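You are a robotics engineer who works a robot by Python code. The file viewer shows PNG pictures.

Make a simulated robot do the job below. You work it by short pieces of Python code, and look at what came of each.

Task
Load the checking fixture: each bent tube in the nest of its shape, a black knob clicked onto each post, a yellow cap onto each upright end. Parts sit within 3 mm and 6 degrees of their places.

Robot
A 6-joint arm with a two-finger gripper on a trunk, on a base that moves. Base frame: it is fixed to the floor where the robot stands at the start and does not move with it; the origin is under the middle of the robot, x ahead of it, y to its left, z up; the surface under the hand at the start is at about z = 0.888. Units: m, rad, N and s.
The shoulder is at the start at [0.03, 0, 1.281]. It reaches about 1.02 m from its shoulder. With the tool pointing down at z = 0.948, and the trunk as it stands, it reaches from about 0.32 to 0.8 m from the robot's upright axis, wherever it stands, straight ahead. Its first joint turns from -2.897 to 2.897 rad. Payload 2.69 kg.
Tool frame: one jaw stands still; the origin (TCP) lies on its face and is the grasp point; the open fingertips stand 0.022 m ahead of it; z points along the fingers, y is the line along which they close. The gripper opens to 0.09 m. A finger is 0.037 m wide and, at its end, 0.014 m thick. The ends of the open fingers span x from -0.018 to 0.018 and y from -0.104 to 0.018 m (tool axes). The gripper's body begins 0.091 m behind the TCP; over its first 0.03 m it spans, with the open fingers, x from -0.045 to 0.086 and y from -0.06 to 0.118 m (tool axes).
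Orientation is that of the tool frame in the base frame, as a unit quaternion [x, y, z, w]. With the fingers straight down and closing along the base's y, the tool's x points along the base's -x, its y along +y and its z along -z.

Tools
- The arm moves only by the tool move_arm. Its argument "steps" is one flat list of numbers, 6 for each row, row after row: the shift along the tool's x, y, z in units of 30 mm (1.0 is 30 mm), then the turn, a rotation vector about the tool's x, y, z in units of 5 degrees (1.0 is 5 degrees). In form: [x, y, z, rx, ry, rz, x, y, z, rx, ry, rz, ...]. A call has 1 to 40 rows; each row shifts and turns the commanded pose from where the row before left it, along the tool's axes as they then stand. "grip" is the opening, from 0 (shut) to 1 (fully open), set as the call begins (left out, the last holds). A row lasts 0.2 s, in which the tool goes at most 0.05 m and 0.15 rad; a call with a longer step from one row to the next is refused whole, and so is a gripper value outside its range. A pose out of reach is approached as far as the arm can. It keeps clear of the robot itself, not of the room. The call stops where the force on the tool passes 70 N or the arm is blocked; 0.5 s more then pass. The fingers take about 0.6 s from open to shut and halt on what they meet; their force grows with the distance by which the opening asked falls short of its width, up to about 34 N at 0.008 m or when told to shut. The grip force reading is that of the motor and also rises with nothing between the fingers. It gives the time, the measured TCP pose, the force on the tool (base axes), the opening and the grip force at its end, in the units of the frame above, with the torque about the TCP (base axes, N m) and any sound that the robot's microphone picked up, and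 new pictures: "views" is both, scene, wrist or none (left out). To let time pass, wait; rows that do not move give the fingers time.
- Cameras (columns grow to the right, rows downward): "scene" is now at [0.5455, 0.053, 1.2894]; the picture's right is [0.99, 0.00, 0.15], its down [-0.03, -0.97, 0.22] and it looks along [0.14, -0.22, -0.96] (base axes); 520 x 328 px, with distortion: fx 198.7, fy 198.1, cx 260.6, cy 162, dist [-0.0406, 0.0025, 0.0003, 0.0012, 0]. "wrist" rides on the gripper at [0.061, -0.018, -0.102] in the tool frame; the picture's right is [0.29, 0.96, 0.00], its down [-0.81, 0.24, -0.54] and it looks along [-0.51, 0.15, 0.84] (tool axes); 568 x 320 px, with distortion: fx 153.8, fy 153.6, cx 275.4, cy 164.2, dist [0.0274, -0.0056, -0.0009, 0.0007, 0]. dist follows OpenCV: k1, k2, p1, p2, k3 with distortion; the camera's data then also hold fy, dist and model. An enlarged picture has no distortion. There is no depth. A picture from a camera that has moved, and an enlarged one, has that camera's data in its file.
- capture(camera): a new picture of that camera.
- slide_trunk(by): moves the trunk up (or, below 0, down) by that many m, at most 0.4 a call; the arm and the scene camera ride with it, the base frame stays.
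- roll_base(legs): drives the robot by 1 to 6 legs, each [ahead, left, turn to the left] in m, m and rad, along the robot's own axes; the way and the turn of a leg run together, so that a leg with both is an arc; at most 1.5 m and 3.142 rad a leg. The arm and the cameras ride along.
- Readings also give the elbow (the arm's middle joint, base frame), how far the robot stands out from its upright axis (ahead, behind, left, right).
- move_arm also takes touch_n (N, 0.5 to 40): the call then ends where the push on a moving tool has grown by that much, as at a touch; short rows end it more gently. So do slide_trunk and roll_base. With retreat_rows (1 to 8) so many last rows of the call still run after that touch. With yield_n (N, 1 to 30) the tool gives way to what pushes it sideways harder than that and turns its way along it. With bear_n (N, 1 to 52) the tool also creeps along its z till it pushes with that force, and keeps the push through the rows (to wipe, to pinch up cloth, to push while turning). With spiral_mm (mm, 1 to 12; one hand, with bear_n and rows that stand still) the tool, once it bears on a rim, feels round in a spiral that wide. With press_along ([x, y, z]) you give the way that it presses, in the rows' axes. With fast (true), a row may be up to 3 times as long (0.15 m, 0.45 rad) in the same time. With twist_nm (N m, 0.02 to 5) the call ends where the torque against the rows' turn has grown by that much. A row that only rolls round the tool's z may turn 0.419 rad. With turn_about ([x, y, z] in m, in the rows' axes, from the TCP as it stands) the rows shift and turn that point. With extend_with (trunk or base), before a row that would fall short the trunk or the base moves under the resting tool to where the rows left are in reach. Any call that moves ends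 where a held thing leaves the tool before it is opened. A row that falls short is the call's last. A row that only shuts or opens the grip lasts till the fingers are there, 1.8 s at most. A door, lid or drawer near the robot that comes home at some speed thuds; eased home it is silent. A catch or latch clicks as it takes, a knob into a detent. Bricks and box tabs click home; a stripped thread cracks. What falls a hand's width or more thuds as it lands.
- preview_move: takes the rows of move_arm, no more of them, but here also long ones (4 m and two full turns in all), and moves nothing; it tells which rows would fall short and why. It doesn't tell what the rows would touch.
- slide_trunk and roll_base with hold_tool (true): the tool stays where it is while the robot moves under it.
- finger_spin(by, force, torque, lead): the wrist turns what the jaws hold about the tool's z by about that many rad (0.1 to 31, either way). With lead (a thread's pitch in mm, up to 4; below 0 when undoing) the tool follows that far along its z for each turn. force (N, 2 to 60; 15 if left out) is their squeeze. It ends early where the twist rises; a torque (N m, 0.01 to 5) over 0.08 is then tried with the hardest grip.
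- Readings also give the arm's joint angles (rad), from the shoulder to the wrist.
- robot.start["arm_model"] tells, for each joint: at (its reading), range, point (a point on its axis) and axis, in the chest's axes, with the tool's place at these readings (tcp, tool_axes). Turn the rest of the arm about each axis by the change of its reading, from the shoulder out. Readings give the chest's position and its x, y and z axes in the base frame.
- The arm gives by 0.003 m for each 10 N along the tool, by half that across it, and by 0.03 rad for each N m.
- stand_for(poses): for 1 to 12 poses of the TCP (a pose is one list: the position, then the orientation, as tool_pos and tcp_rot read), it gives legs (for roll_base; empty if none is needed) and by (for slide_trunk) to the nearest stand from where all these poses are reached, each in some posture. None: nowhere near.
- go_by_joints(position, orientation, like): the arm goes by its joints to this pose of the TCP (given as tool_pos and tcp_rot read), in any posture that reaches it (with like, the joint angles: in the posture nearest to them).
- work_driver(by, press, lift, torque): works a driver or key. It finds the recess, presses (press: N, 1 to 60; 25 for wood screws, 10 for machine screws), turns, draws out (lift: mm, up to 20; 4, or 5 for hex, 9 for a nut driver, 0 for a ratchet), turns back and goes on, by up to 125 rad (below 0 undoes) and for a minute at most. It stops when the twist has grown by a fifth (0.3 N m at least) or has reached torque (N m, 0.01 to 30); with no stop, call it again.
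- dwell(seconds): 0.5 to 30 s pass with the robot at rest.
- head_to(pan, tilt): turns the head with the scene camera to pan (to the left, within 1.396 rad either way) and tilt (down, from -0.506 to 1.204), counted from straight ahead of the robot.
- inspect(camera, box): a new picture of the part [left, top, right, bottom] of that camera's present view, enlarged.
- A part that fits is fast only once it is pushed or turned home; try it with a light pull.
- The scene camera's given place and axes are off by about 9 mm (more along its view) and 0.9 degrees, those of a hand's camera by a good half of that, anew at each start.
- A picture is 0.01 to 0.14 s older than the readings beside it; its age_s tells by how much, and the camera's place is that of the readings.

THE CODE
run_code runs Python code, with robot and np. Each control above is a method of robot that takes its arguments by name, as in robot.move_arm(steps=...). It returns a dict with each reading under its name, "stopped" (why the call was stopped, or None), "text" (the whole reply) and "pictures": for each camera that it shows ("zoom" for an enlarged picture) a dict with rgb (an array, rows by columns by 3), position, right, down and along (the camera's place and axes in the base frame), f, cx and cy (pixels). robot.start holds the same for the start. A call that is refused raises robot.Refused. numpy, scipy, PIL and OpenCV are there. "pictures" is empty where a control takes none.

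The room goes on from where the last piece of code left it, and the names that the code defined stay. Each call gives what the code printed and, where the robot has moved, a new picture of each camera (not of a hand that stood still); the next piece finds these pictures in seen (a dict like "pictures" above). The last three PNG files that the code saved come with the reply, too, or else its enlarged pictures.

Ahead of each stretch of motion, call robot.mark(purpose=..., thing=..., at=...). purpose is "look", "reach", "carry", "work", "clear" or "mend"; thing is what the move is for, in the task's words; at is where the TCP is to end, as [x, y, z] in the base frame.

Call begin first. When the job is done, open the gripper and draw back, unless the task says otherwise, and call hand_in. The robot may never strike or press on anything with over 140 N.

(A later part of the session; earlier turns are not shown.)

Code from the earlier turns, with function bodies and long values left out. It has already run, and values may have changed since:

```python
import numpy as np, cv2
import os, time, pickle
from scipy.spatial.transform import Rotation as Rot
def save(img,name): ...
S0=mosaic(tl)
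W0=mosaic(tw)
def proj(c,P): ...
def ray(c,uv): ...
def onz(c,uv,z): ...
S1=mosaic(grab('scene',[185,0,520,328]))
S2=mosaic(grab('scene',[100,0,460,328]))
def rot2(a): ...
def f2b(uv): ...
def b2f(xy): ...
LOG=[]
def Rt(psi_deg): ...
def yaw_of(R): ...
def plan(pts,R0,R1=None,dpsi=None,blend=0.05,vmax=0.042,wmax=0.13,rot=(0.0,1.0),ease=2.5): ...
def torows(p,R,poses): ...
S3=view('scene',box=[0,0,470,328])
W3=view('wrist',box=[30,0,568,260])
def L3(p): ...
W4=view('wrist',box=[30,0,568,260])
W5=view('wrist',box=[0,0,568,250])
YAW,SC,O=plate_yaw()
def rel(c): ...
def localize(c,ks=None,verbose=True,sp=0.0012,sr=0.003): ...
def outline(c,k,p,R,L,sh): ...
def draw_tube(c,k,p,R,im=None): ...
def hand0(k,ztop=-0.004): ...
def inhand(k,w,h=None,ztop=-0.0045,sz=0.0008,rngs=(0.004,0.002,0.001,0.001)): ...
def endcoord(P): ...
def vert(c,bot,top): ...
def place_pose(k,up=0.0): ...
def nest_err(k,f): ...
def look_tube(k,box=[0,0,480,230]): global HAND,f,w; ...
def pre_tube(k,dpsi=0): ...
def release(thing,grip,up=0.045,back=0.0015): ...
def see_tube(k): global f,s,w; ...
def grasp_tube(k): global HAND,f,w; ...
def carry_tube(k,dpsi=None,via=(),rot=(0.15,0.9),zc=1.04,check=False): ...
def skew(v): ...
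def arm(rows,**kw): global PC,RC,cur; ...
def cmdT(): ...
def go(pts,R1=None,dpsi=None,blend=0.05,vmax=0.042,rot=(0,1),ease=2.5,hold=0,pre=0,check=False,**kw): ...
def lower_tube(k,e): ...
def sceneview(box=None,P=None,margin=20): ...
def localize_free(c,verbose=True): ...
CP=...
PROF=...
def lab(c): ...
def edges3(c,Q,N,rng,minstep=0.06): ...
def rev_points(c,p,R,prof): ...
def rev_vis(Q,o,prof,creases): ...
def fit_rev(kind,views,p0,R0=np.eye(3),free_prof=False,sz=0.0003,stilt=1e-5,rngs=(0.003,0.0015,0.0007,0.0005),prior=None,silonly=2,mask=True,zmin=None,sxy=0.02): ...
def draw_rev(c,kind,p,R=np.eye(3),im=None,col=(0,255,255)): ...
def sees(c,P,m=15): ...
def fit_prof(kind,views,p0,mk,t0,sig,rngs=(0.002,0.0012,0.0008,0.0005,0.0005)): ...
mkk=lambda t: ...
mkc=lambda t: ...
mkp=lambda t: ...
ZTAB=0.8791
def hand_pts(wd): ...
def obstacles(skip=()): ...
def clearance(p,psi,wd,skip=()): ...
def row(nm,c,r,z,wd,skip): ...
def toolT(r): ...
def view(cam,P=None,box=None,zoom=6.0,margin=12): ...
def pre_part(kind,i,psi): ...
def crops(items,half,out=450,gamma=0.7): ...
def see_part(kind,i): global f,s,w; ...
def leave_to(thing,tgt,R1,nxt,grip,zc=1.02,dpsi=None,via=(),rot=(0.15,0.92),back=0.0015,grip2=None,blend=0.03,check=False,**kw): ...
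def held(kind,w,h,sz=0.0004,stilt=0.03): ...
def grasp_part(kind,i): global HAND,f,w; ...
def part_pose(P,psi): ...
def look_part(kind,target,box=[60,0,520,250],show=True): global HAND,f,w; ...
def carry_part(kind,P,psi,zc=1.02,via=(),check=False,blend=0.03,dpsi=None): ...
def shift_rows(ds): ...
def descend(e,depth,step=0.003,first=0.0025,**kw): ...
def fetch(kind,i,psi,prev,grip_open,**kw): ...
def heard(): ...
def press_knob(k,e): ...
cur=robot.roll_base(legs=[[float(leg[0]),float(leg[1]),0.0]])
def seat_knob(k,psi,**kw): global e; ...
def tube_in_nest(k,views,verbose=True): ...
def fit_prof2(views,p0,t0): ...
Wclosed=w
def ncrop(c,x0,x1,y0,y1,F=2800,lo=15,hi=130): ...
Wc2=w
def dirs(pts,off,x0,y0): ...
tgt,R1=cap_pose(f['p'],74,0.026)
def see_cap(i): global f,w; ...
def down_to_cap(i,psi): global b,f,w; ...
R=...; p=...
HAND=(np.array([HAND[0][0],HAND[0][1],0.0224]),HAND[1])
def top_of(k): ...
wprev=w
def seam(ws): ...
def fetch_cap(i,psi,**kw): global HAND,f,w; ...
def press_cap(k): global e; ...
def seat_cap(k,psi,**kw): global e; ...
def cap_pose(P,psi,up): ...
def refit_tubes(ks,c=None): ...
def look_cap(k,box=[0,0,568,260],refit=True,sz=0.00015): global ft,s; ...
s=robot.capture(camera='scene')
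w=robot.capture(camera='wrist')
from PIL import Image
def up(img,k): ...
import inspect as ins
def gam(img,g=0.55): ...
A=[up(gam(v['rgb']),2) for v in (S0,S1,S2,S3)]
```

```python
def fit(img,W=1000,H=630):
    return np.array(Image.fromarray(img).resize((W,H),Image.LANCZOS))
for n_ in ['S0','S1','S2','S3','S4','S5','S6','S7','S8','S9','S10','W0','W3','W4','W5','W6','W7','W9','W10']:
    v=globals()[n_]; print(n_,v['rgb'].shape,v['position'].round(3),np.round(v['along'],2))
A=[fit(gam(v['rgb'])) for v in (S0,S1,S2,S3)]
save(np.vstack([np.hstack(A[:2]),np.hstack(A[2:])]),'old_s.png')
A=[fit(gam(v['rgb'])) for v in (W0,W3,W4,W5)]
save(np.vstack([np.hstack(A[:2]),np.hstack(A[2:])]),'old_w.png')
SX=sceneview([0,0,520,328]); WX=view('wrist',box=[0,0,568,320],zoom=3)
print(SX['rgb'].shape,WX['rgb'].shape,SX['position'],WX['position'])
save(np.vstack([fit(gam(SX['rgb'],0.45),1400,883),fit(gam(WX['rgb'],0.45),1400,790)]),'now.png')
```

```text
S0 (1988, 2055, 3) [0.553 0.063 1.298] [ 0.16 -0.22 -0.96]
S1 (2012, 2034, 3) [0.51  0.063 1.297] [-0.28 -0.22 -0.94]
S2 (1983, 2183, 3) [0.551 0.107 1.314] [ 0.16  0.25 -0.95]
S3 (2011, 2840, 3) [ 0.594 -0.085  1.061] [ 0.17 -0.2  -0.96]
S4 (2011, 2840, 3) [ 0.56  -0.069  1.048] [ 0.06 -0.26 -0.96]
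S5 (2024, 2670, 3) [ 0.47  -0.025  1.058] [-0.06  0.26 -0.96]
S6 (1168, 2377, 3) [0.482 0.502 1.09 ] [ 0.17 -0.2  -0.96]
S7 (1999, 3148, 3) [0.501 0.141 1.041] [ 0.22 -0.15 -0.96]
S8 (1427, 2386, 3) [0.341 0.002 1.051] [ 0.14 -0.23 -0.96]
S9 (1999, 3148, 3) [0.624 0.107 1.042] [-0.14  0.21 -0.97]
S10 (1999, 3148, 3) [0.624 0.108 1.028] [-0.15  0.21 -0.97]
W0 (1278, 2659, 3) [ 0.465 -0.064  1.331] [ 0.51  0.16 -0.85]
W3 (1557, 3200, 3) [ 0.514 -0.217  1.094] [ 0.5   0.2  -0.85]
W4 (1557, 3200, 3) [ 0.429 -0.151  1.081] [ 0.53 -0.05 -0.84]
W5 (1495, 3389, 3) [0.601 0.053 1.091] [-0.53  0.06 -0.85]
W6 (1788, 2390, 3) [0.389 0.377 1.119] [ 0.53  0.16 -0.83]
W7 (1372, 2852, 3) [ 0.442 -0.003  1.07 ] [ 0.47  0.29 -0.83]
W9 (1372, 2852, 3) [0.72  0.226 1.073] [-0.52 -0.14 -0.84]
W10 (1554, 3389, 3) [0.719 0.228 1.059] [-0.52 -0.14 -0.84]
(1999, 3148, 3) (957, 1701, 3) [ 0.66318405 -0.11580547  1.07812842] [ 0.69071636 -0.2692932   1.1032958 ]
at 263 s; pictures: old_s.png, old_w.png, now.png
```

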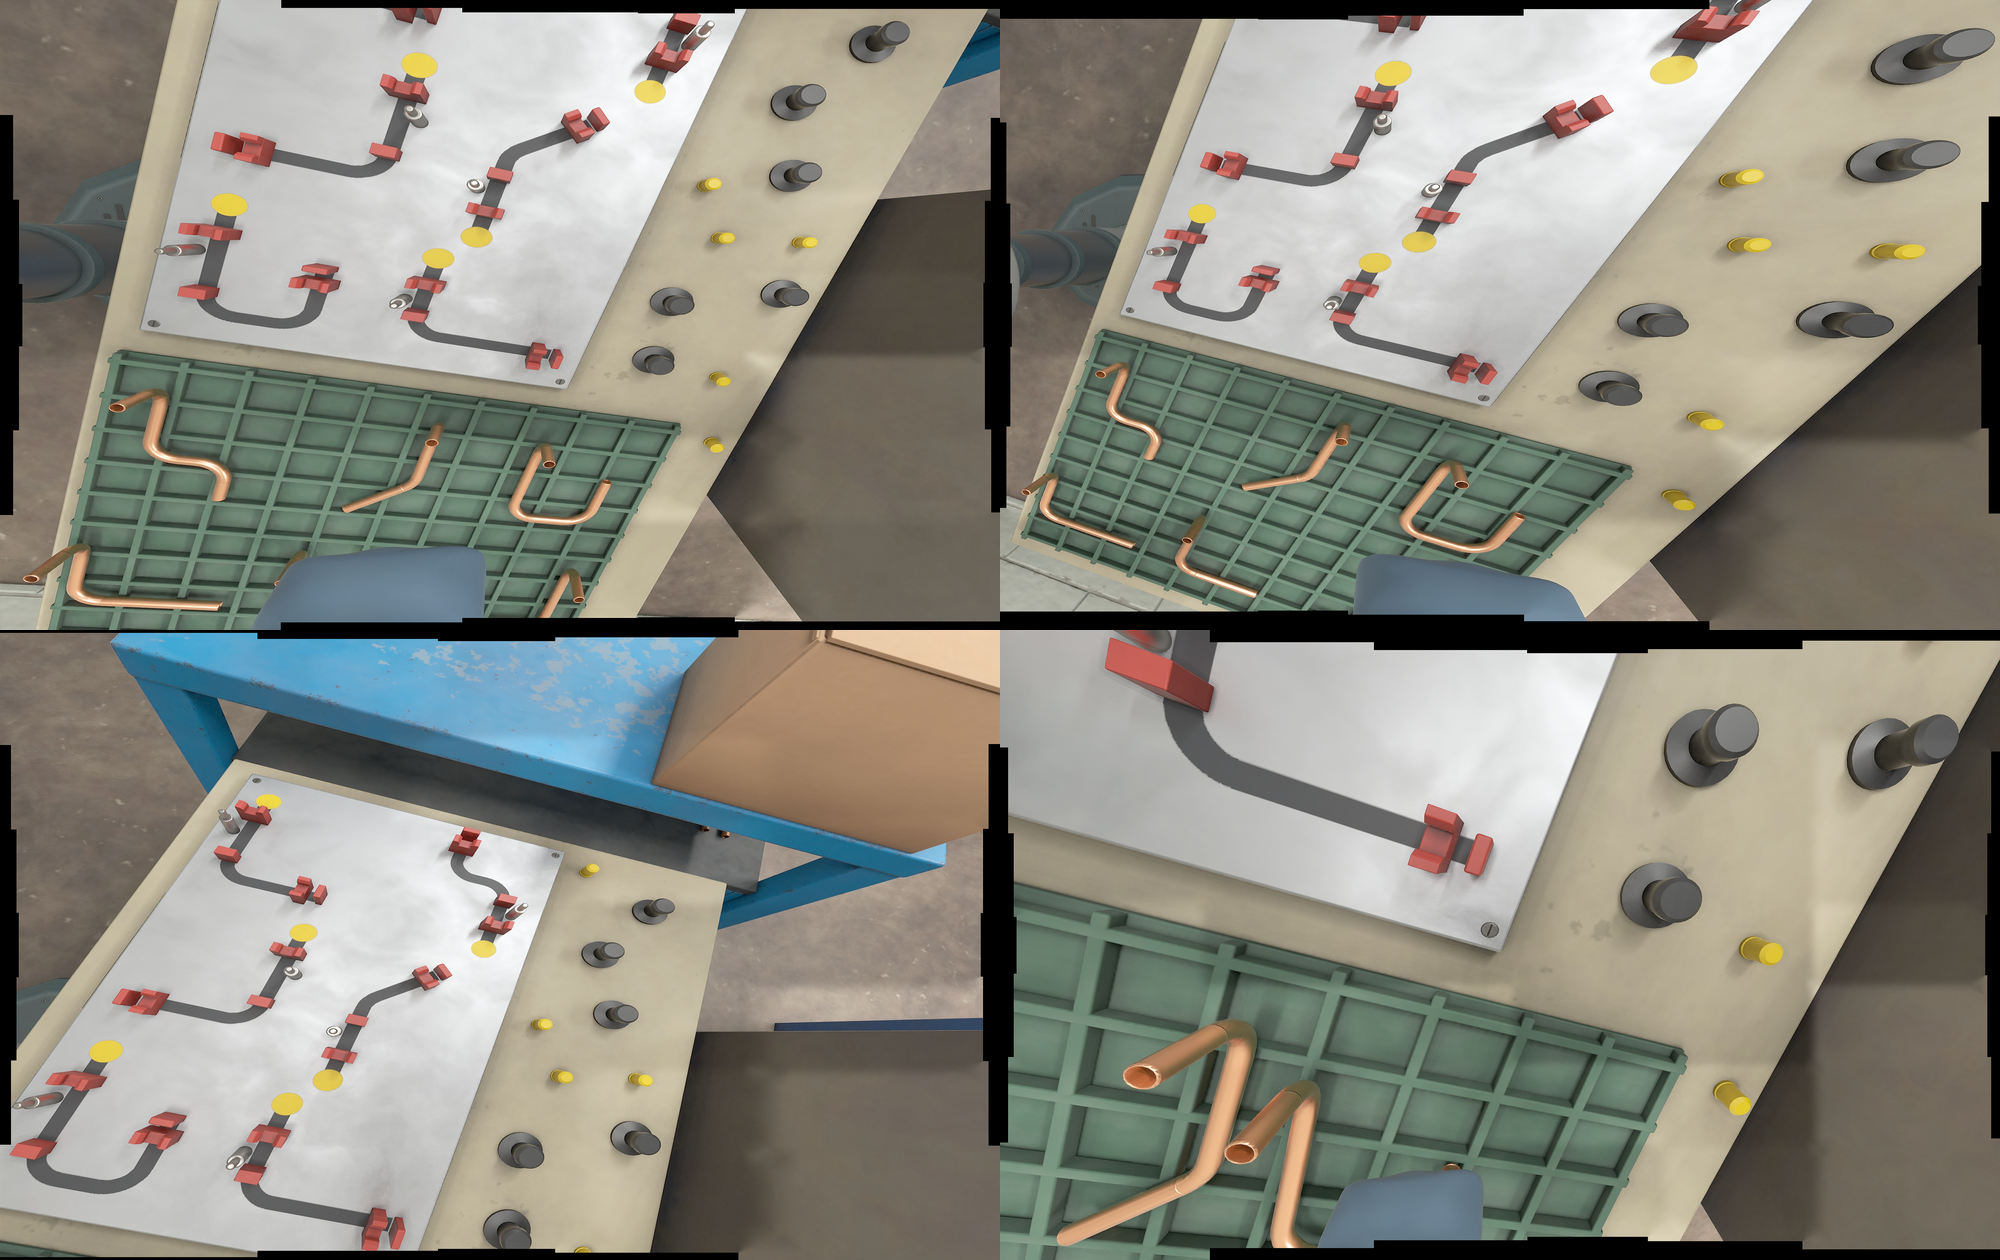

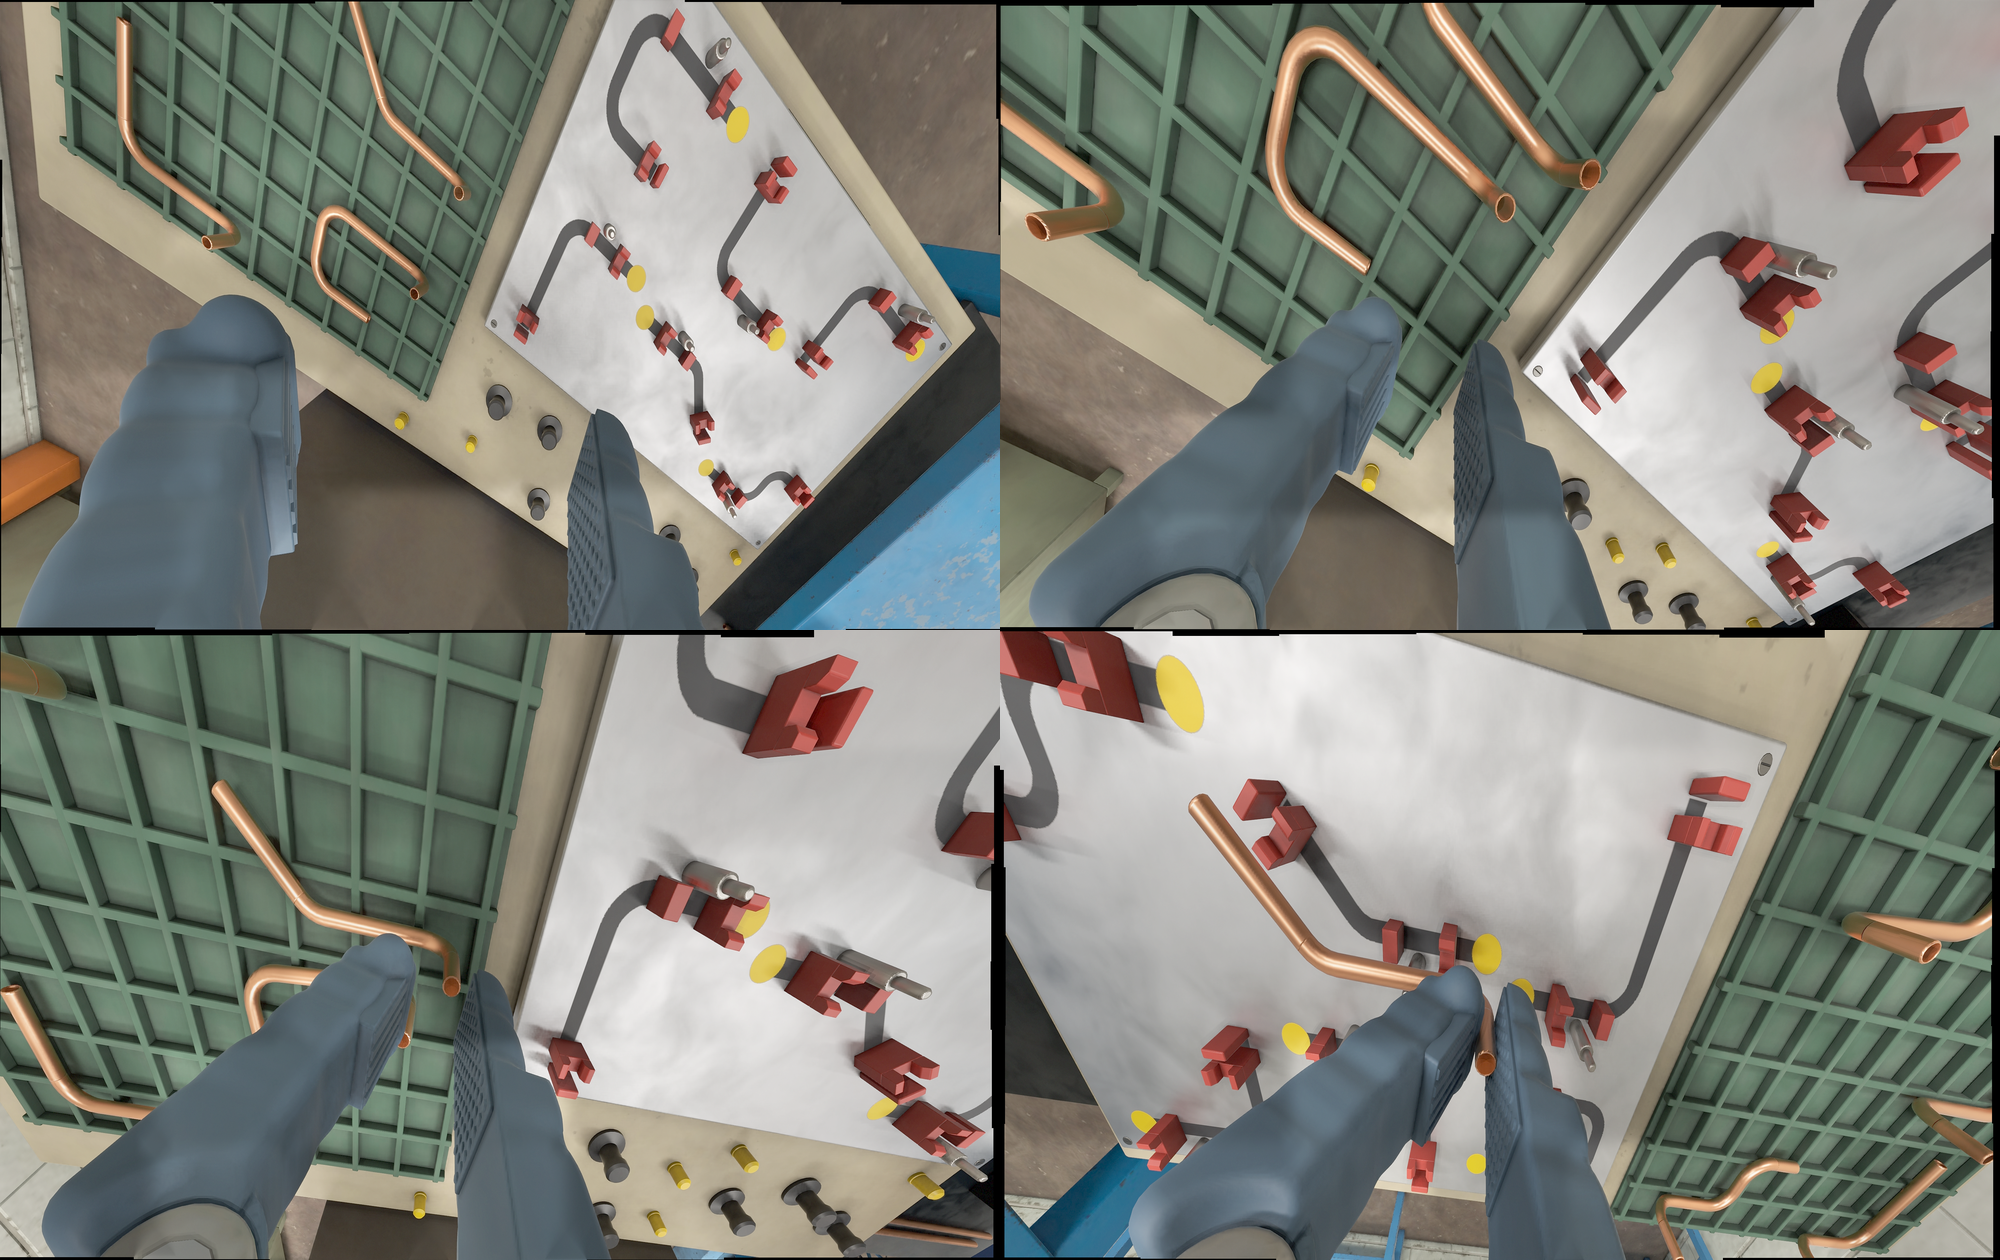

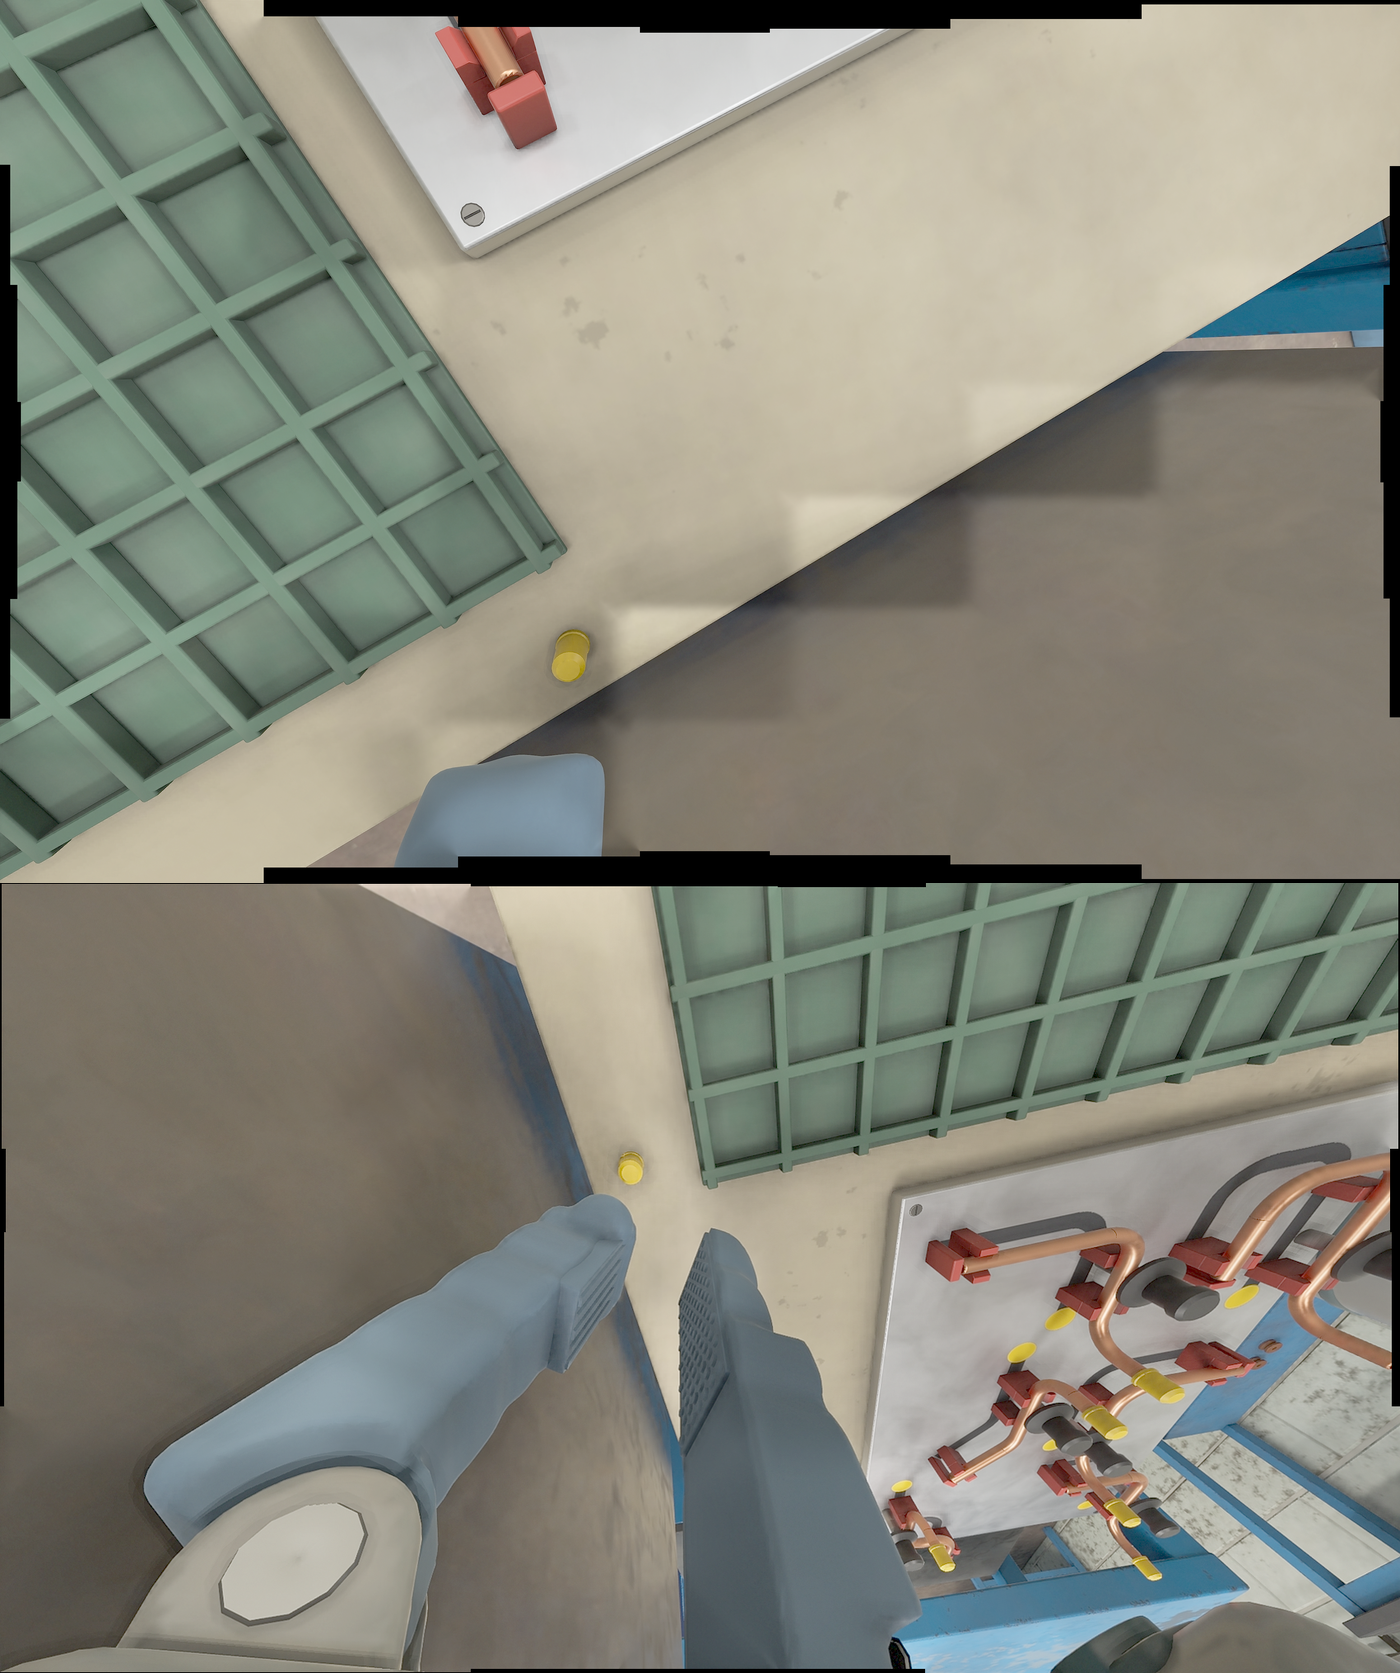

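```python
def px_(v,uv,W,H):
    return np.array(uv,float)*[v['rgb'].shape[1]/W,v['rgb'].shape[0]/H]
EA=[(S0,[(877,200),(990,190)],1000,630),(S2,[(697,402),(982,400)],1000,630),(SX,[(1165,351),(1382,348)],1400,883)]
EB=[(S0,[(708,495),(800,620)],1000,630),(S1,[(651,561),(697,620)],1000,630),(S3,[(701,572),(725,610)],1000,630),(W0,[(326,389),(300,409)],1000,630),(WX,[(360,2),(518,83)],1400,790)]
EDG={}
for nm_,E in (('A',EA),('B',EB)):
    A_=np.zeros((2,2)); b_=np.zeros(2); L=[]
    for v,uvs,W_,H_ in E:
        ds=ray(v,px_(v,uvs,W_,H_)); az=np.degrees(np.arctan2(ds[:,1],ds[:,0])); print(nm_,v['position'].round(3),az.round(2))
        for d_ in ds:
            d2=d_[:2]/np.linalg.norm(d_[:2]); M=np.eye(2)-np.outer(d2,d2); A_+=M; b_+=M@v['position'][:2]; L.append((v,d_,M))
    X=np.linalg.solve(A_,b_); EDG[nm_]=X
    print(nm_,X.round(4),'fix',b2f(np.r_[X,0.9]).round(4),'res mm',[round(1000*np.linalg.norm(M@(X-v['position'][:2])),1) for v,d_,M in L])
    print('   z',[round(v['position'][2]+d_[2]/np.linalg.norm(d_[:2])*np.linalg.norm(X-v['position'][:2]),3) for v,d_,M in L])
# table edge
for uv in [(305,866),(600,693),(1165,351),(1385,218)]:
    P_=onz(SX,px_(SX,uv,1400,883),ZTAB); print(P_.round(4),b2f(P_).round(4))
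print(CP,b2f(CP[1]))
```

```text
A [0.553 0.063 1.298] [8.22 8.27]
A [0.551 0.107 1.314] [0.71 0.83]
A [ 0.663 -0.116  1.078] [46.26 46.1 ]
A [0.881  0.1111] fix [0.507  0.2988] res mm [np.float64(0.4), np.float64(0.1), np.float64(0.1), np.float64(0.5), np.float64(0.5), np.float64(0.4)]
   z [np.float64(0.837), np.float64(0.955), np.float64(0.84), np.float64(1.082), np.float64(0.835), np.float64(0.919)]
B [0.553 0.063 1.298] [-64.15 -64.42]
B [0.51  0.063 1.297] [-59.48 -59.62]
B [ 0.594 -0.085  1.061] [-59.   -58.87]
B [ 0.465 -0.064  1.331] [-44.55 -44.72]
B [ 0.691 -0.269  1.103] [-51.79 -52.29]
B [ 0.7498 -0.3448] fix [ 0.508  -0.1756] res mm [np.float64(0.8), np.float64(1.3), np.float64(0.4), np.float64(0.7), np.float64(0.2), np.float64(0.9), np.float64(0.5), np.float64(0.6), np.float64(0.3), np.float64(0.6)]
   z [np.float64(0.837), np.float64(1.024), np.float64(0.842), np.float64(0.916), np.float64(0.852), np.float64(0.882), np.float64(0.84), np.float64(0.898), np.float64(0.928), np.float64(0.752)]
[ 0.7135 -0.365   0.8791] [ 0.4788 -0.2052]
[ 0.7547 -0.23    0.8791] [ 0.4808 -0.064 ]
[0.8412 0.0702 0.8791] [0.4801 0.2484]
[0.8794 0.2028 0.8791] [0.4799 0.3864]
{1: array([ 0.72954619, -0.21988187,  0.87909692])} [ 0.45373232 -0.06130544]
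at 263 s; pictures: none, as the robot has not moved
```

```python
import re
rowsS=[]
for r_ in LOG:
    if 'stands out' not in r_: continue
    p_,R_=np.array(r_['tool_pos']),Rot.from_quat(r_['tcp_rot']).as_matrix(); bx=r_['robot x, y, heading']; so=r_['stands out']
    for d_,e_ in (([1,0,0],bx[0]+so[0]-p_[0]),([0,1,0],bx[1]+so[2]-p_[1]),([0,-1,0],-(bx[1]-so[3])+p_[1])):
        k_={(1,0,0):so[0],(0,1,0):so[2],(0,-1,0):so[3]}[tuple(d_)]
        if k_<0.3: continue
        dt=R_.T@np.array(d_,float); rowsS.append((np.degrees(np.arctan2(dt[1],dt[0]))%360,np.degrees(np.arcsin(dt[2])),e_,r_['grip_width'],r_['t']))
rowsS=np.array(sorted(rowsS))
for r_ in rowsS: print('az %.0f  el %.1f  ext %.4f  w %.3f t %.0f'%tuple(r_))
print(robot.start['arm_model'])
```

```text
az 59  el 0.7  ext 0.1221  w 0.008 t 52
az 59  el 0.7  ext 0.1229  w 0.020 t 53
az 59  el 1.0  ext 0.1243  w 0.008 t 50
az 88  el 1.4  ext 0.1192  w 0.020 t 69
az 88  el 1.7  ext 0.1182  w 0.008 t 66
az 88  el 1.1  ext 0.1184  w 0.008 t 67
az 149  el -0.1  ext 0.1064  w 0.008 t 45
az 149  el 0.3  ext 0.1076  w 0.020 t 53
az 149  el 0.5  ext 0.1076  w 0.008 t 52
az 149  el 0.3  ext 0.1069  w 0.008 t 50
az 150  el 0.0  ext 0.1060  w 0.020 t 44
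az 150  el 0.0  ext 0.1067  w 0.020 t 43
az 157  el 0.1  ext 0.0970  w 0.024 t 9
az 157  el -0.0  ext 0.0978  w 0.024 t 11
az 157  el 0.1  ext 0.0984  w 0.008 t 12
az 164  el 1.0  ext 0.0873  w 0.012 t 196
az 164  el 1.0  ext 0.0875  w 0.012 t 206
az 164  el 1.0  ext 0.0877  w 0.022 t 207
az 164  el 1.0  ext 0.0880  w 0.012 t 200
az 164  el 1.0  ext 0.0880  w 0.012 t 202
az 164  el 1.0  ext 0.0872  w 0.012 t 199
az 164  el 1.0  ext 0.0875  w 0.012 t 204
az 175  el -0.1  ext 0.0647  w 0.020 t 91
az 175  el -0.1  ext 0.0660  w 0.008 t 92
az 175  el -0.1  ext 0.0664  w 0.020 t 90
az 178  el 0.0  ext 0.0616  w 0.020 t 58
az 178  el 0.0  ext 0.0611  w 0.020 t 59
az 178  el 0.0  ext 0.0609  w 0.008 t 60
az 178  el 1.2  ext 0.0587  w 0.020 t 69
az 178  el 1.2  ext 0.0575  w 0.008 t 67
az 178  el 1.3  ext 0.0580  w 0.008 t 66
az 183  el -0.0  ext 0.0510  w 0.020 t 39
az 183  el 0.1  ext 0.0498  w 0.008 t 37
az 183  el 0.1  ext 0.0502  w 0.008 t 36
az 184  el -0.1  ext 0.0593  w 0.030 t 7
az 188  el -0.0  ext 0.0580  w 0.019 t 31
az 188  el -0.0  ext 0.0587  w 0.019 t 30
az 188  el -0.1  ext 0.0561  w 0.008 t 32
az 193  el 0.7  ext 0.0455  w 0.020 t 87
az 193  el 0.8  ext 0.0464  w 0.008 t 86
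az 193  el 0.7  ext 0.0457  w 0.008 t 84
az 220  el -3.2  ext 0.0687  w 0.012 t 241
az 220  el -2.5  ext 0.0642  w 0.013 t 252
az 220  el -3.5  ext 0.0684  w 0.021 t 246
az 220  el -2.9  ext 0.0654  w 0.021 t 251
az 220  el -2.9  ext 0.0670  w 0.013 t 255
az 220  el -3.5  ext 0.0695  w 0.012 t 244
az 220  el -2.8  ext 0.0680  w 0.013 t 258
az 220  el -3.3  ext 0.0692  w 0.012 t 245
az 220  el -2.8  ext 0.0633  w 0.021 t 249
az 220  el -2.8  ext 0.0684  w 0.013 t 259
az 220  el -2.8  ext 0.0685  w 0.022 t 260
az 225  el -2.9  ext 0.0639  w 0.022 t 263
az 235  el -3.1  ext 0.0670  w 0.021 t 236
az 235  el -3.2  ext 0.0677  w 0.013 t 239
az 235  el -3.1  ext 0.0672  w 0.021 t 238
az 239  el -0.1  ext 0.0632  w 0.008 t 45
az 240  el -0.1  ext 0.0617  w 0.020 t 43
az 240  el -0.1  ext 0.0628  w 0.020 t 44
az 248  el -1.7  ext 0.0651  w 0.020 t 180
az 248  el -1.7  ext 0.0668  w 0.020 t 182
az 248  el -1.7  ext 0.0669  w 0.020 t 183
az 248  el -1.7  ext 0.0681  w 0.035 t 184
az 254  el -9.0  ext 0.0834  w 0.013 t 215
az 254  el -1.7  ext 0.0681  w 0.020 t 167
az 254  el -3.9  ext 0.0727  w 0.013 t 194
az 254  el -4.0  ext 0.0770  w 0.012 t 196
az 254  el -4.0  ext 0.0771  w 0.012 t 202
az 254  el -4.0  ext 0.0776  w 0.012 t 206
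az 254  el -4.0  ext 0.0780  w 0.022 t 207
az 254  el -4.0  ext 0.0783  w 0.012 t 200
az 254  el -8.8  ext 0.0840  w 0.013 t 219
az 254  el -8.8  ext 0.0841  w 0.013 t 218
az 254  el -0.8  ext 0.0637  w 0.020 t 125
az 254  el -0.8  ext 0.0636  w 0.020 t 127
az 254  el -0.8  ext 0.0636  w 0.020 t 128
az 254  el -0.8  ext 0.0643  w 0.034 t 130
az 254  el -3.9  ext 0.0726  w 0.022 t 193
az 254  el -3.9  ext 0.0727  w 0.022 t 191
az 254  el -3.9  ext 0.0770  w 0.012 t 204
az 254  el -3.9  ext 0.0777  w 0.012 t 199
az 254  el -1.4  ext 0.0677  w 0.020 t 170
az 254  el -1.4  ext 0.0681  w 0.034 t 172
az 254  el -0.0  ext 0.0634  w 0.027 t 187
az 254  el -0.1  ext 0.0634  w 0.027 t 186
az 254  el -0.1  ext 0.0641  w 0.000 t 190
az 254  el -0.1  ext 0.0629  w 0.000 t 188
az 254  el -4.0  ext 0.0708  w 0.022 t 211
az 254  el -4.0  ext 0.0713  w 0.013 t 213
az 254  el -4.0  ext 0.0714  w 0.022 t 213
az 254  el -1.4  ext 0.0668  w 0.020 t 169
az 254  el -8.9  ext 0.0836  w 0.022 t 220
az 254  el -0.1  ext 0.0607  w 0.021 t 137
az 254  el -0.1  ext 0.0616  w 0.034 t 137
az 254  el -0.1  ext 0.0618  w 0.034 t 135
az 254  el -1.2  ext 0.0629  w 0.021 t 143
az 254  el -1.2  ext 0.0639  w 0.034 t 145
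az 254  el -1.0  ext 0.0631  w 0.021 t 144
az 254  el -1.1  ext 0.0636  w 0.021 t 141
az 256  el -0.4  ext 0.0637  w 0.034 t 163
az 256  el 0.1  ext 0.0628  w 0.020 t 164
az 256  el -0.4  ext 0.0629  w 0.034 t 162
az 256  el -0.0  ext 0.0619  w 0.034 t 176
az 256  el -0.1  ext 0.0634  w 0.020 t 177
az 256  el -4.1  ext 0.0702  w 0.022 t 222
az 256  el -4.1  ext 0.0715  w 0.013 t 225
az 256  el -4.1  ext 0.0715  w 0.022 t 225
az 256  el -0.5  ext 0.0637  w 0.034 t 175
az 258  el -2.8  ext 0.0676  w 0.013 t 231
az 258  el -2.8  ext 0.0684  w 0.013 t 232
az 258  el -2.8  ext 0.0688  w 0.021 t 233
az 258  el -2.8  ext 0.0685  w 0.013 t 228
az 260  el 0.2  ext 0.0608  w 0.034 t 108
az 260  el 0.2  ext 0.0615  w 0.034 t 106
az 260  el 0.0  ext 0.0617  w 0.020 t 108
az 260  el -0.9  ext 0.0633  w 0.020 t 113
az 260  el -0.9  ext 0.0633  w 0.020 t 114
az 260  el -0.9  ext 0.0639  w 0.034 t 116
az 260  el -0.9  ext 0.0646  w 0.020 t 111
az 260  el 0.2  ext 0.0605  w 0.020 t 150
az 260  el 0.2  ext 0.0611  w 0.034 t 148
az 260  el 0.2  ext 0.0618  w 0.034 t 150
az 262  el -1.8  ext 0.0652  w 0.034 t 158
az 262  el -1.8  ext 0.0657  w 0.020 t 156
az 262  el -1.8  ext 0.0658  w 0.020 t 157
az 262  el -1.8  ext 0.0647  w 0.020 t 154
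az 268  el -0.2  ext 0.0599  w 0.008 t 60
az 268  el -0.1  ext 0.0599  w 0.020 t 59
az 268  el 0.0  ext 0.0592  w 0.020 t 58
az 280  el 0.1  ext 0.0611  w 0.020 t 122
az 280  el -0.3  ext 0.0609  w 0.034 t 121
az 280  el -0.2  ext 0.0613  w 0.034 t 119
az 283  el -0.3  ext 0.0620  w 0.020 t 78
az 283  el -0.3  ext 0.0622  w 0.020 t 79
az 283  el 0.2  ext 0.0619  w 0.008 t 80
az 310  el -2.9  ext 0.0832  w 0.013 t 252
az 310  el -3.3  ext 0.0842  w 0.021 t 249
az 310  el -3.3  ext 0.0838  w 0.021 t 251
az 315  el -2.8  ext 0.0850  w 0.022 t 263
az 334  el 0.1  ext 0.0851  w 0.008 t 20
az 335  el 0.1  ext 0.0841  w 0.008 t 21
az 336  el 0.2  ext 0.0846  w 0.008 t 23
az 336  el 0.2  ext 0.0856  w 0.019 t 24
az 336  el -0.1  ext 0.0859  w 0.008 t 19
az 356  el -0.0  ext 0.0858  w 0.008 t 99
az 356  el -0.1  ext 0.0875  w 0.008 t 100
az 356  el -0.3  ext 0.0860  w 0.020 t 102
{'at': [0.07679, 0.32707, 0.0, 1.85267, 0.0, 0.96011, -0.07679], 'range': [[-2.86234, 2.86234], [-1.46608, 2.05949], [0.0, 0.0], [0.03491, 2.56563], [-2.86234, 2.86234], [-2.00713, 2.00713], [-3.00197, 3.00197]], 'point': [[0.027, 0.0002, -0.1724], [0.0265, 0.0003, 0.0007], [0.0652, -0.0027, 0.1161], [0.1928, -0.0125, 0.3726], [0.3134, -0.0218, 0.3368], [0.522, -0.0379, 0.1918], [0.5223, -0.0379, 0.1218]], 'axis': [[0.0027, -0.0002, -1.0], [0.0767, 0.9971, 0.0], [0.0, 0.0, 0.0], [0.0767, 0.9971, 0.0], [0.8194, -0.063, -0.5698], [0.0767, 0.9971, 0.0], [0.0045, -0.0003, -1.0]], 'slides': [False, False, False, False, False, False, False], 'tcp': [0.5231, -0.0379, -0.0462], 'tool_axes': [[-1.0, -0.0001, -0.0045], [-0.0001, 1.0, -0.0003], [0.0045, -0.0003, -1.0]]}
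at 263 s; pictures: none, as the robot has not moved
```

```python
print(PROF['cap']); print(HAND)
for n_ in ['wprev','Wclosed','Wc2','wc']:
    v=globals()[n_]; print(n_,v['rgb'].shape,v.get('tool_pos'),v.get('name'))
def toolcrop(v,c=(0,-0.012,0.01),half=0.04,out=700):
    p_,R_=rel(v); uv=proj(v,p_+R_@np.array(c)); d_=(p_+R_@np.array(c)-v['position'])@v['along']; h_=v['f']*half/d_
    M=np.array([[out/2/h_,0,out/2-uv[0]*out/2/h_],[0,out/2/h_,out/2-uv[1]*out/2/h_]])
    im=cv2.warpAffine(gam(v['rgb'],0.6),M,(out,out),flags=cv2.INTER_CUBIC)
    return im,M
ims=[]
for v in (wprev,Wclosed,Wc2):
    im,M=toolcrop(v); p_,R_=rel(v)
    for y_ in (0,-0.0126):
        for z_ in (-0.01,0,0.01,0.022):
            uv=proj(v,p_+np.array([[-0.018,y_,z_],[0,y_,z_],[0.018,y_,z_]])@R_.T)@M[:,:2].T+M[:,2]
            cv2.polylines(im,[uv.astype(np.int32)],False,(255,0,0) if y_==0 else (0,255,0),1)
    ims.append(im)
save(np.hstack(ims),'a.png')
```

```text
[[0.00720023 0.        ]
 [0.00720023 0.00181131]
 [0.00656721 0.00231131]
 [0.00656721 0.0158415 ]
 [0.00456992 0.01797169]]
(array([ 0.0001215 , -0.00787066,  0.02229139]), array([[-7.65731110e-01, -6.43160767e-01, -3.06798140e-04],
       [-6.41112936e-01,  7.63254803e-01,  8.01018635e-02],
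       [-5.12842108e-02,  6.15331811e-02, -9.96786636e-01]]))
wprev (1554, 3389, 3) [0.4517 0.3982 0.9734] W114
Wclosed (957, 1701, 3) [0.7537 0.3321 0.9053] W103
Wc2 (1190, 1607, 3) [0.7525 0.3317 0.9398] W105
wc (1553, 2201, 3) [0.7542 0.3307 0.9318] W100
at 263 s; pictures: none, as the robot has not moved
```

View /workdir/runs/start0/a.png

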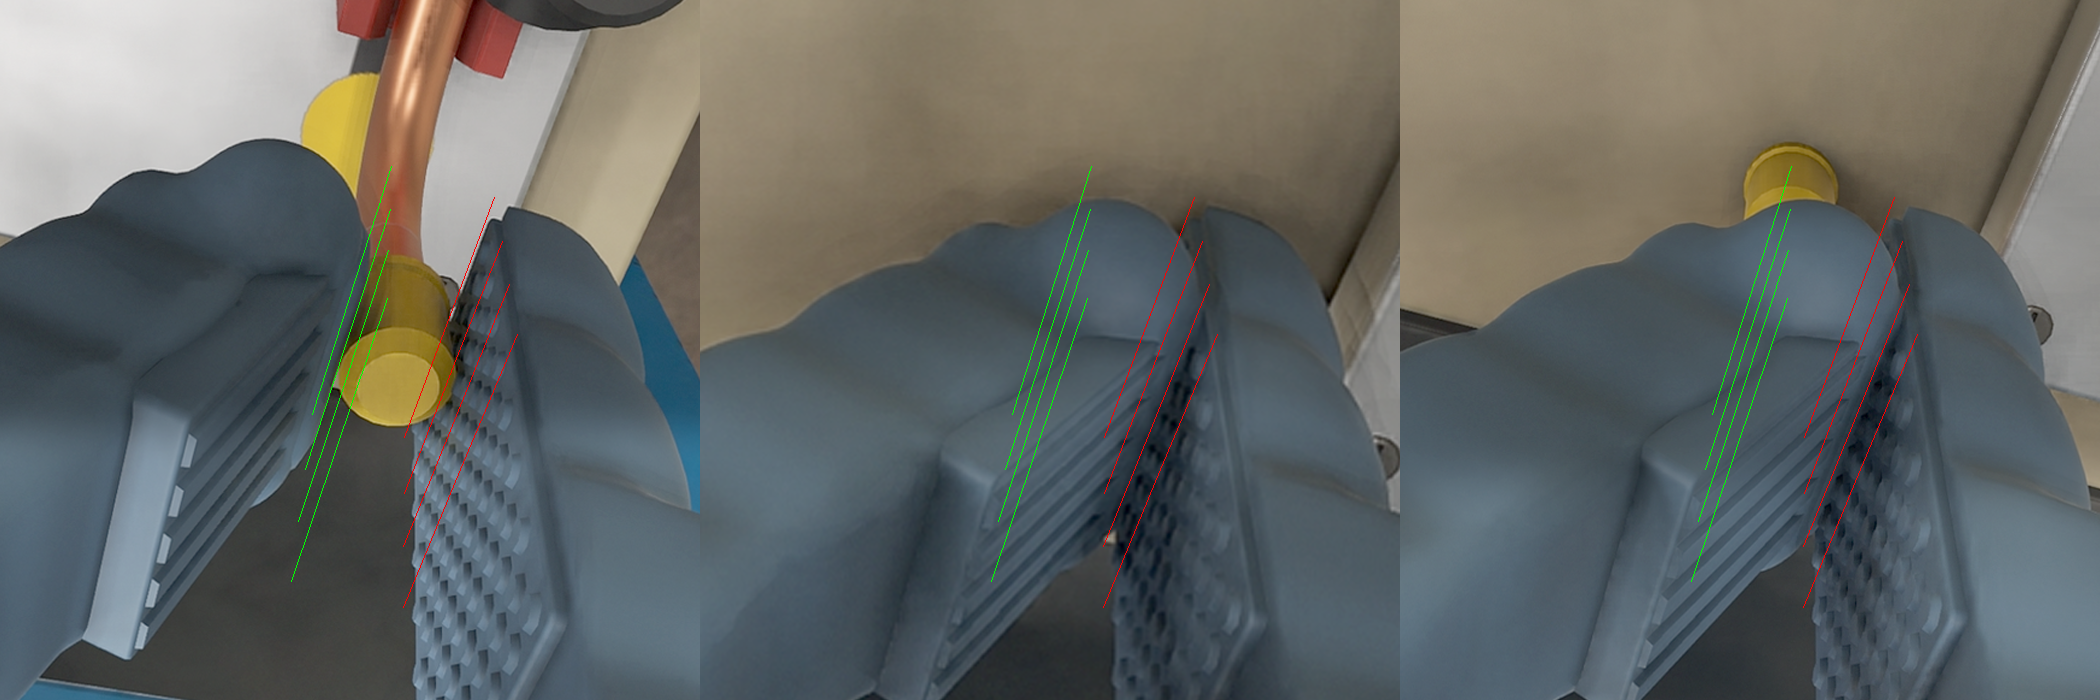

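```python
print(os.getcwd(), len(ims), ims[0].shape)
save(np.hstack(ims),'jaws.png')
```

```text
/workdir/runs/start0 3 (700, 700, 3)
at 263 s; pictures: none, as the robot has not moved
```

```python
RC=toolT(cur)[1].copy(); PC=np.eye(3)*np.radians(0.3)**2
UW=0.5075; Uh=f2b(np.array([1.,0,0.9]))-f2b(np.array([0.,0,0.9])) if len(np.atleast_1d(f2b(np.array([1.,0,0.9]))))==3 else np.r_[f2b(np.array([1.,0]))-f2b(np.array([0.,0])),0]
print(Uh)
for uv in [(567,549),(547,572),(450,626),(352,683),(255,741)]:
    print('mat',b2f(onz(SX,px_(SX,uv,1400,883),ZTAB+0.004)).round(4))
# outline of the hand (tool frame) from the readings, on the safe side
OUT=np.array([(x_,y_,z_) for z_ in (-0.091,-0.16,-0.26) for x_,y_ in [(-0.057,0.117),(-0.046,0.0),(-0.046,-0.04),(-0.02,-0.061),(0.02,-0.061),(0.086,-0.04),(0.086,0.118)]]+[(sx*0.019,y_,z_) for sx in (-1,1) for y_,z_ in ((0.018,0.022),(-0.05,0.02),(-0.065,-0.06))])
def wallgap(p_,R_): return UW-b2f(OUT@R_.T+p_)[:,0].max()
cap_pose_old=cap_pose
print('old target gap',wallgap(*cap_pose_old(CP[1],45,0.028)),'now',wallgap(*toolT(cur)))
def cap_pose(P,psi,up,pitch=3.5,x0=-0.002):
    R=Rt(psi)@Rot.from_euler('y',-np.radians(pitch)).as_matrix()@Rot.from_euler('x',-np.radians(4)).as_matrix()
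    tip=P+Rt(psi)[:,1]*0.0085-Rt(psi)[:,0]*x0+[0,0,up]; return tip-R[:,2]*0.022,R
for ps in (-16,-13,-11,-9,-7,-5,0): print(ps,round(wallgap(*cap_pose(CP[1],ps,0)),4))
f1=fit_rev('cap',[SX,WX],CP[1],rngs=(0.005,0.003,0.0015,0.0007,0.0005),sz=0.0003); print('cap now',f1['p'].round(4),f1['n'],f1['med'])
p,R=cmdT(); tgt,R1=cap_pose(CP[1],-10,0.028)
via=np.r_[(tgt-Uh*0.018)[:2],0.965]
poses=plan([p,via,tgt],R,R1,None,0.03,0.02,0.13,(0,0.7),2.0)
for q_,Q_ in poses: print(b2f(q_).round(4),q_[2].round(4),round(yaw_of(Q_),1),round(wallgap(q_,Q_),4))
print(robot.preview_move(steps=torows(p,R,poses+[cap_pose(CP[1],-10,-0.003)]))['text'])
```

```text
Traceback (most recent call last):
  File "code104", line 2, in <module>
    UW=0.5075; Uh=f2b(np.array([1.,0,0.9]))-f2b(np.array([0.,0,0.9])) if len(np.atleast_1d(f2b(np.array([1.,0,0.9]))))==3 else np.r_[f2b(np.array([1.,0]))-f2b(np.array([0.,0])),0]
                                                                                           ~~~^^^^^^^^^^^^^^^^^^^^^^
  File "code14", line 6, in f2b
    def f2b(uv): return np.asarray(uv)@rot2(YAW).T+O
                        ~~~~~~~~~~~~~~^~~~~~~~~~~~
ValueError: matmul: Input operand 1 has a mismatch in its core dimension 0, with gufunc signature (n?,k),(k,m?)->(n?,m?) (size 2 is different from 3)
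at 263 s; pictures: none, as the robot has not moved
```

```python
UW=0.5075; Uh=np.r_[rot2(YAW)[:,0],0]
print(Uh)
for uv in [(567,549),(547,572),(450,626),(352,683),(255,741)]:
    print('mat',b2f(onz(SX,px_(SX,uv,1400,883),ZTAB+0.004)).round(4))
OUT=np.array([(x_,y_,z_) for z_ in (-0.091,-0.16,-0.26) for x_,y_ in [(-0.057,0.117),(-0.046,0.0),(-0.046,-0.04),(-0.02,-0.061),(0.02,-0.061),(0.086,-0.04),(0.086,0.118)]]+[(sx*0.019,y_,z_) for sx in (-1,1) for y_,z_ in ((0.018,0.022),(-0.05,0.02),(-0.065,-0.06))])
def wallgap(p_,R_): return UW-b2f(OUT@R_.T+p_)[:,0].max()
cap_pose_old=cap_pose
print('old target gap',wallgap(*cap_pose_old(CP[1],45,0.028)),'now',wallgap(*toolT(cur)))
def cap_pose(P,psi,up,pitch=3.5,x0=-0.002):
    R=Rt(psi)@Rot.from_euler('y',-np.radians(pitch)).as_matrix()@Rot.from_euler('x',-np.radians(4)).as_matrix()
    tip=P+Rt(psi)[:,1]*0.0085-Rt(psi)[:,0]*x0+[0,0,up]; return tip-R[:,2]*0.022,R
for ps in (-16,-13,-11,-9,-7,-5,0): print(ps,round(wallgap(*cap_pose(CP[1],ps,0)),4))
f1=fit_rev('cap',[SX,WX],CP[1],rngs=(0.005,0.003,0.0015,0.0007,0.0005),sz=0.0003); print('cap now',f1['p'].round(4),f1['n'],f1['med'])
p,R=cmdT(); tgt,R1=cap_pose(CP[1],-10,0.028)
via=np.r_[(tgt-Uh*0.018)[:2],0.965]
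poses=plan([p,via,tgt],R,R1,None,0.03,0.02,0.13,(0,0.7),2.0)
for q_,Q_ in poses: print(b2f(q_).round(4),q_[2].round(4),round(yaw_of(Q_),1),round(wallgap(q_,Q_),4))
print(robot.preview_move(steps=torows(p,R,poses+[cap_pose(CP[1],-10,-0.003)]))['text'])
```

```text
[ 0.96040438 -0.27860981  0.        ]
mat [ 0.4145 -0.0397]
mat [ 0.4187 -0.0515]
mat [ 0.4179 -0.0953]
mat [ 0.418  -0.1388]
mat [ 0.4186 -0.181 ]
old target gap -0.018974572770489195 now -0.005000278167925365
-16 0.0066
-13 0.0128
-11 0.0132
-9 0.0119
-7 0.0108
-5 0.0097
0 0.0071
cap now [ 0.7298 -0.22    0.8793] [132, 128] [0.06, 0.08]
[ 0.4334 -0.0483] 1.0022 43.1 -0.0039
[ 0.4331 -0.0495] 0.9956 37.8 -0.0002
[ 0.4329 -0.0506] 0.9888 30.7 0.0034
[ 0.4331 -0.0515] 0.9828 23.7 0.0064
[ 0.4336 -0.0523] 0.977 16.6 0.0106
[ 0.4343 -0.0529] 0.9713 9.6 0.0148
[ 0.4355 -0.0535] 0.9652 2.5 0.0177
[ 0.4373 -0.0541] 0.9581 -4.5 0.0208
[ 0.4415 -0.0546] 0.9461 -9.8 0.0207
[ 0.4475 -0.0547] 0.9332 -9.8 0.0147
[ 0.4497 -0.0547] 0.929 -9.8 0.0126
every row is in reach
at 263 s; pictures: scene, wrist
```

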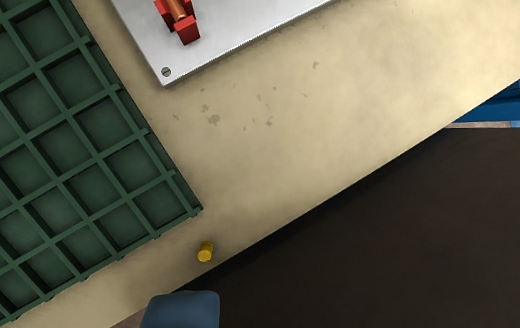

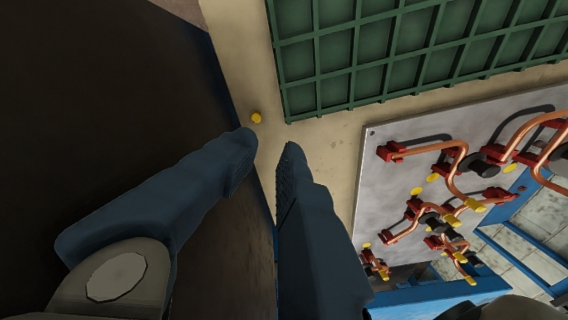

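```python
PSI=-11
p,R=cmdT(); tgt,R1=cap_pose(CP[1],PSI,0.028)
via=np.r_[(tgt-Uh*0.036)[:2],0.972]
poses=plan([p,via,tgt],R,R1,None,0.025,0.02,0.13,(0.05,0.68),2.0)
print([round(wallgap(q_,Q_),4) for q_,Q_ in poses])
robot.mark(purpose='mend',thing='yellow cap',at=L3(tgt))
arm(torows(p,R,poses),touch_n=6)
print(cur['stopped'],cur['stands out'],'gap',wallgap(*toolT(cur)),'err',((toolT(cur)[0]-tgt)*1000).round(1))
if not cur['stopped']: print(see_cap(1))
```

```text
[np.float64(-0.0027), np.float64(0.004), np.float64(0.0112), np.float64(0.0155), np.float64(0.02), np.float64(0.0247), np.float64(0.0274), np.float64(0.0295), np.float64(0.0311), np.float64(0.0249), np.float64(0.0161), np.float64(0.0132)]
t=266.9 p=[ 0.7279 -0.2106  0.9277] yaw=-10.81 lean=[3.79 3.55] F=[-0.1, 0.0, 0.6] T=[0.01, -0.01, 0.01] w=0.0217 ff=0.0 q=[0.541, 1.0, 0.0, 0.888, 0.091, 1.223, -0.375] stop=None joints allow a turn about the tool's z of: [3.316, -2.618] stops so far: 1, the hardest at 126 N
None [0.749, 0.27, 0.27, 0.436] gap 0.01266253165701925 err [ 0.3  1.8 -1.3]
cap 1 [ 0.7301 -0.2189  0.8788] [138] [0.05] moved mm [ 0.6  1.  -0.3] base in tool [-0.0011 -0.0113  0.0483]
True
at 267 s; pictures: scene, wrist, a.png
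```

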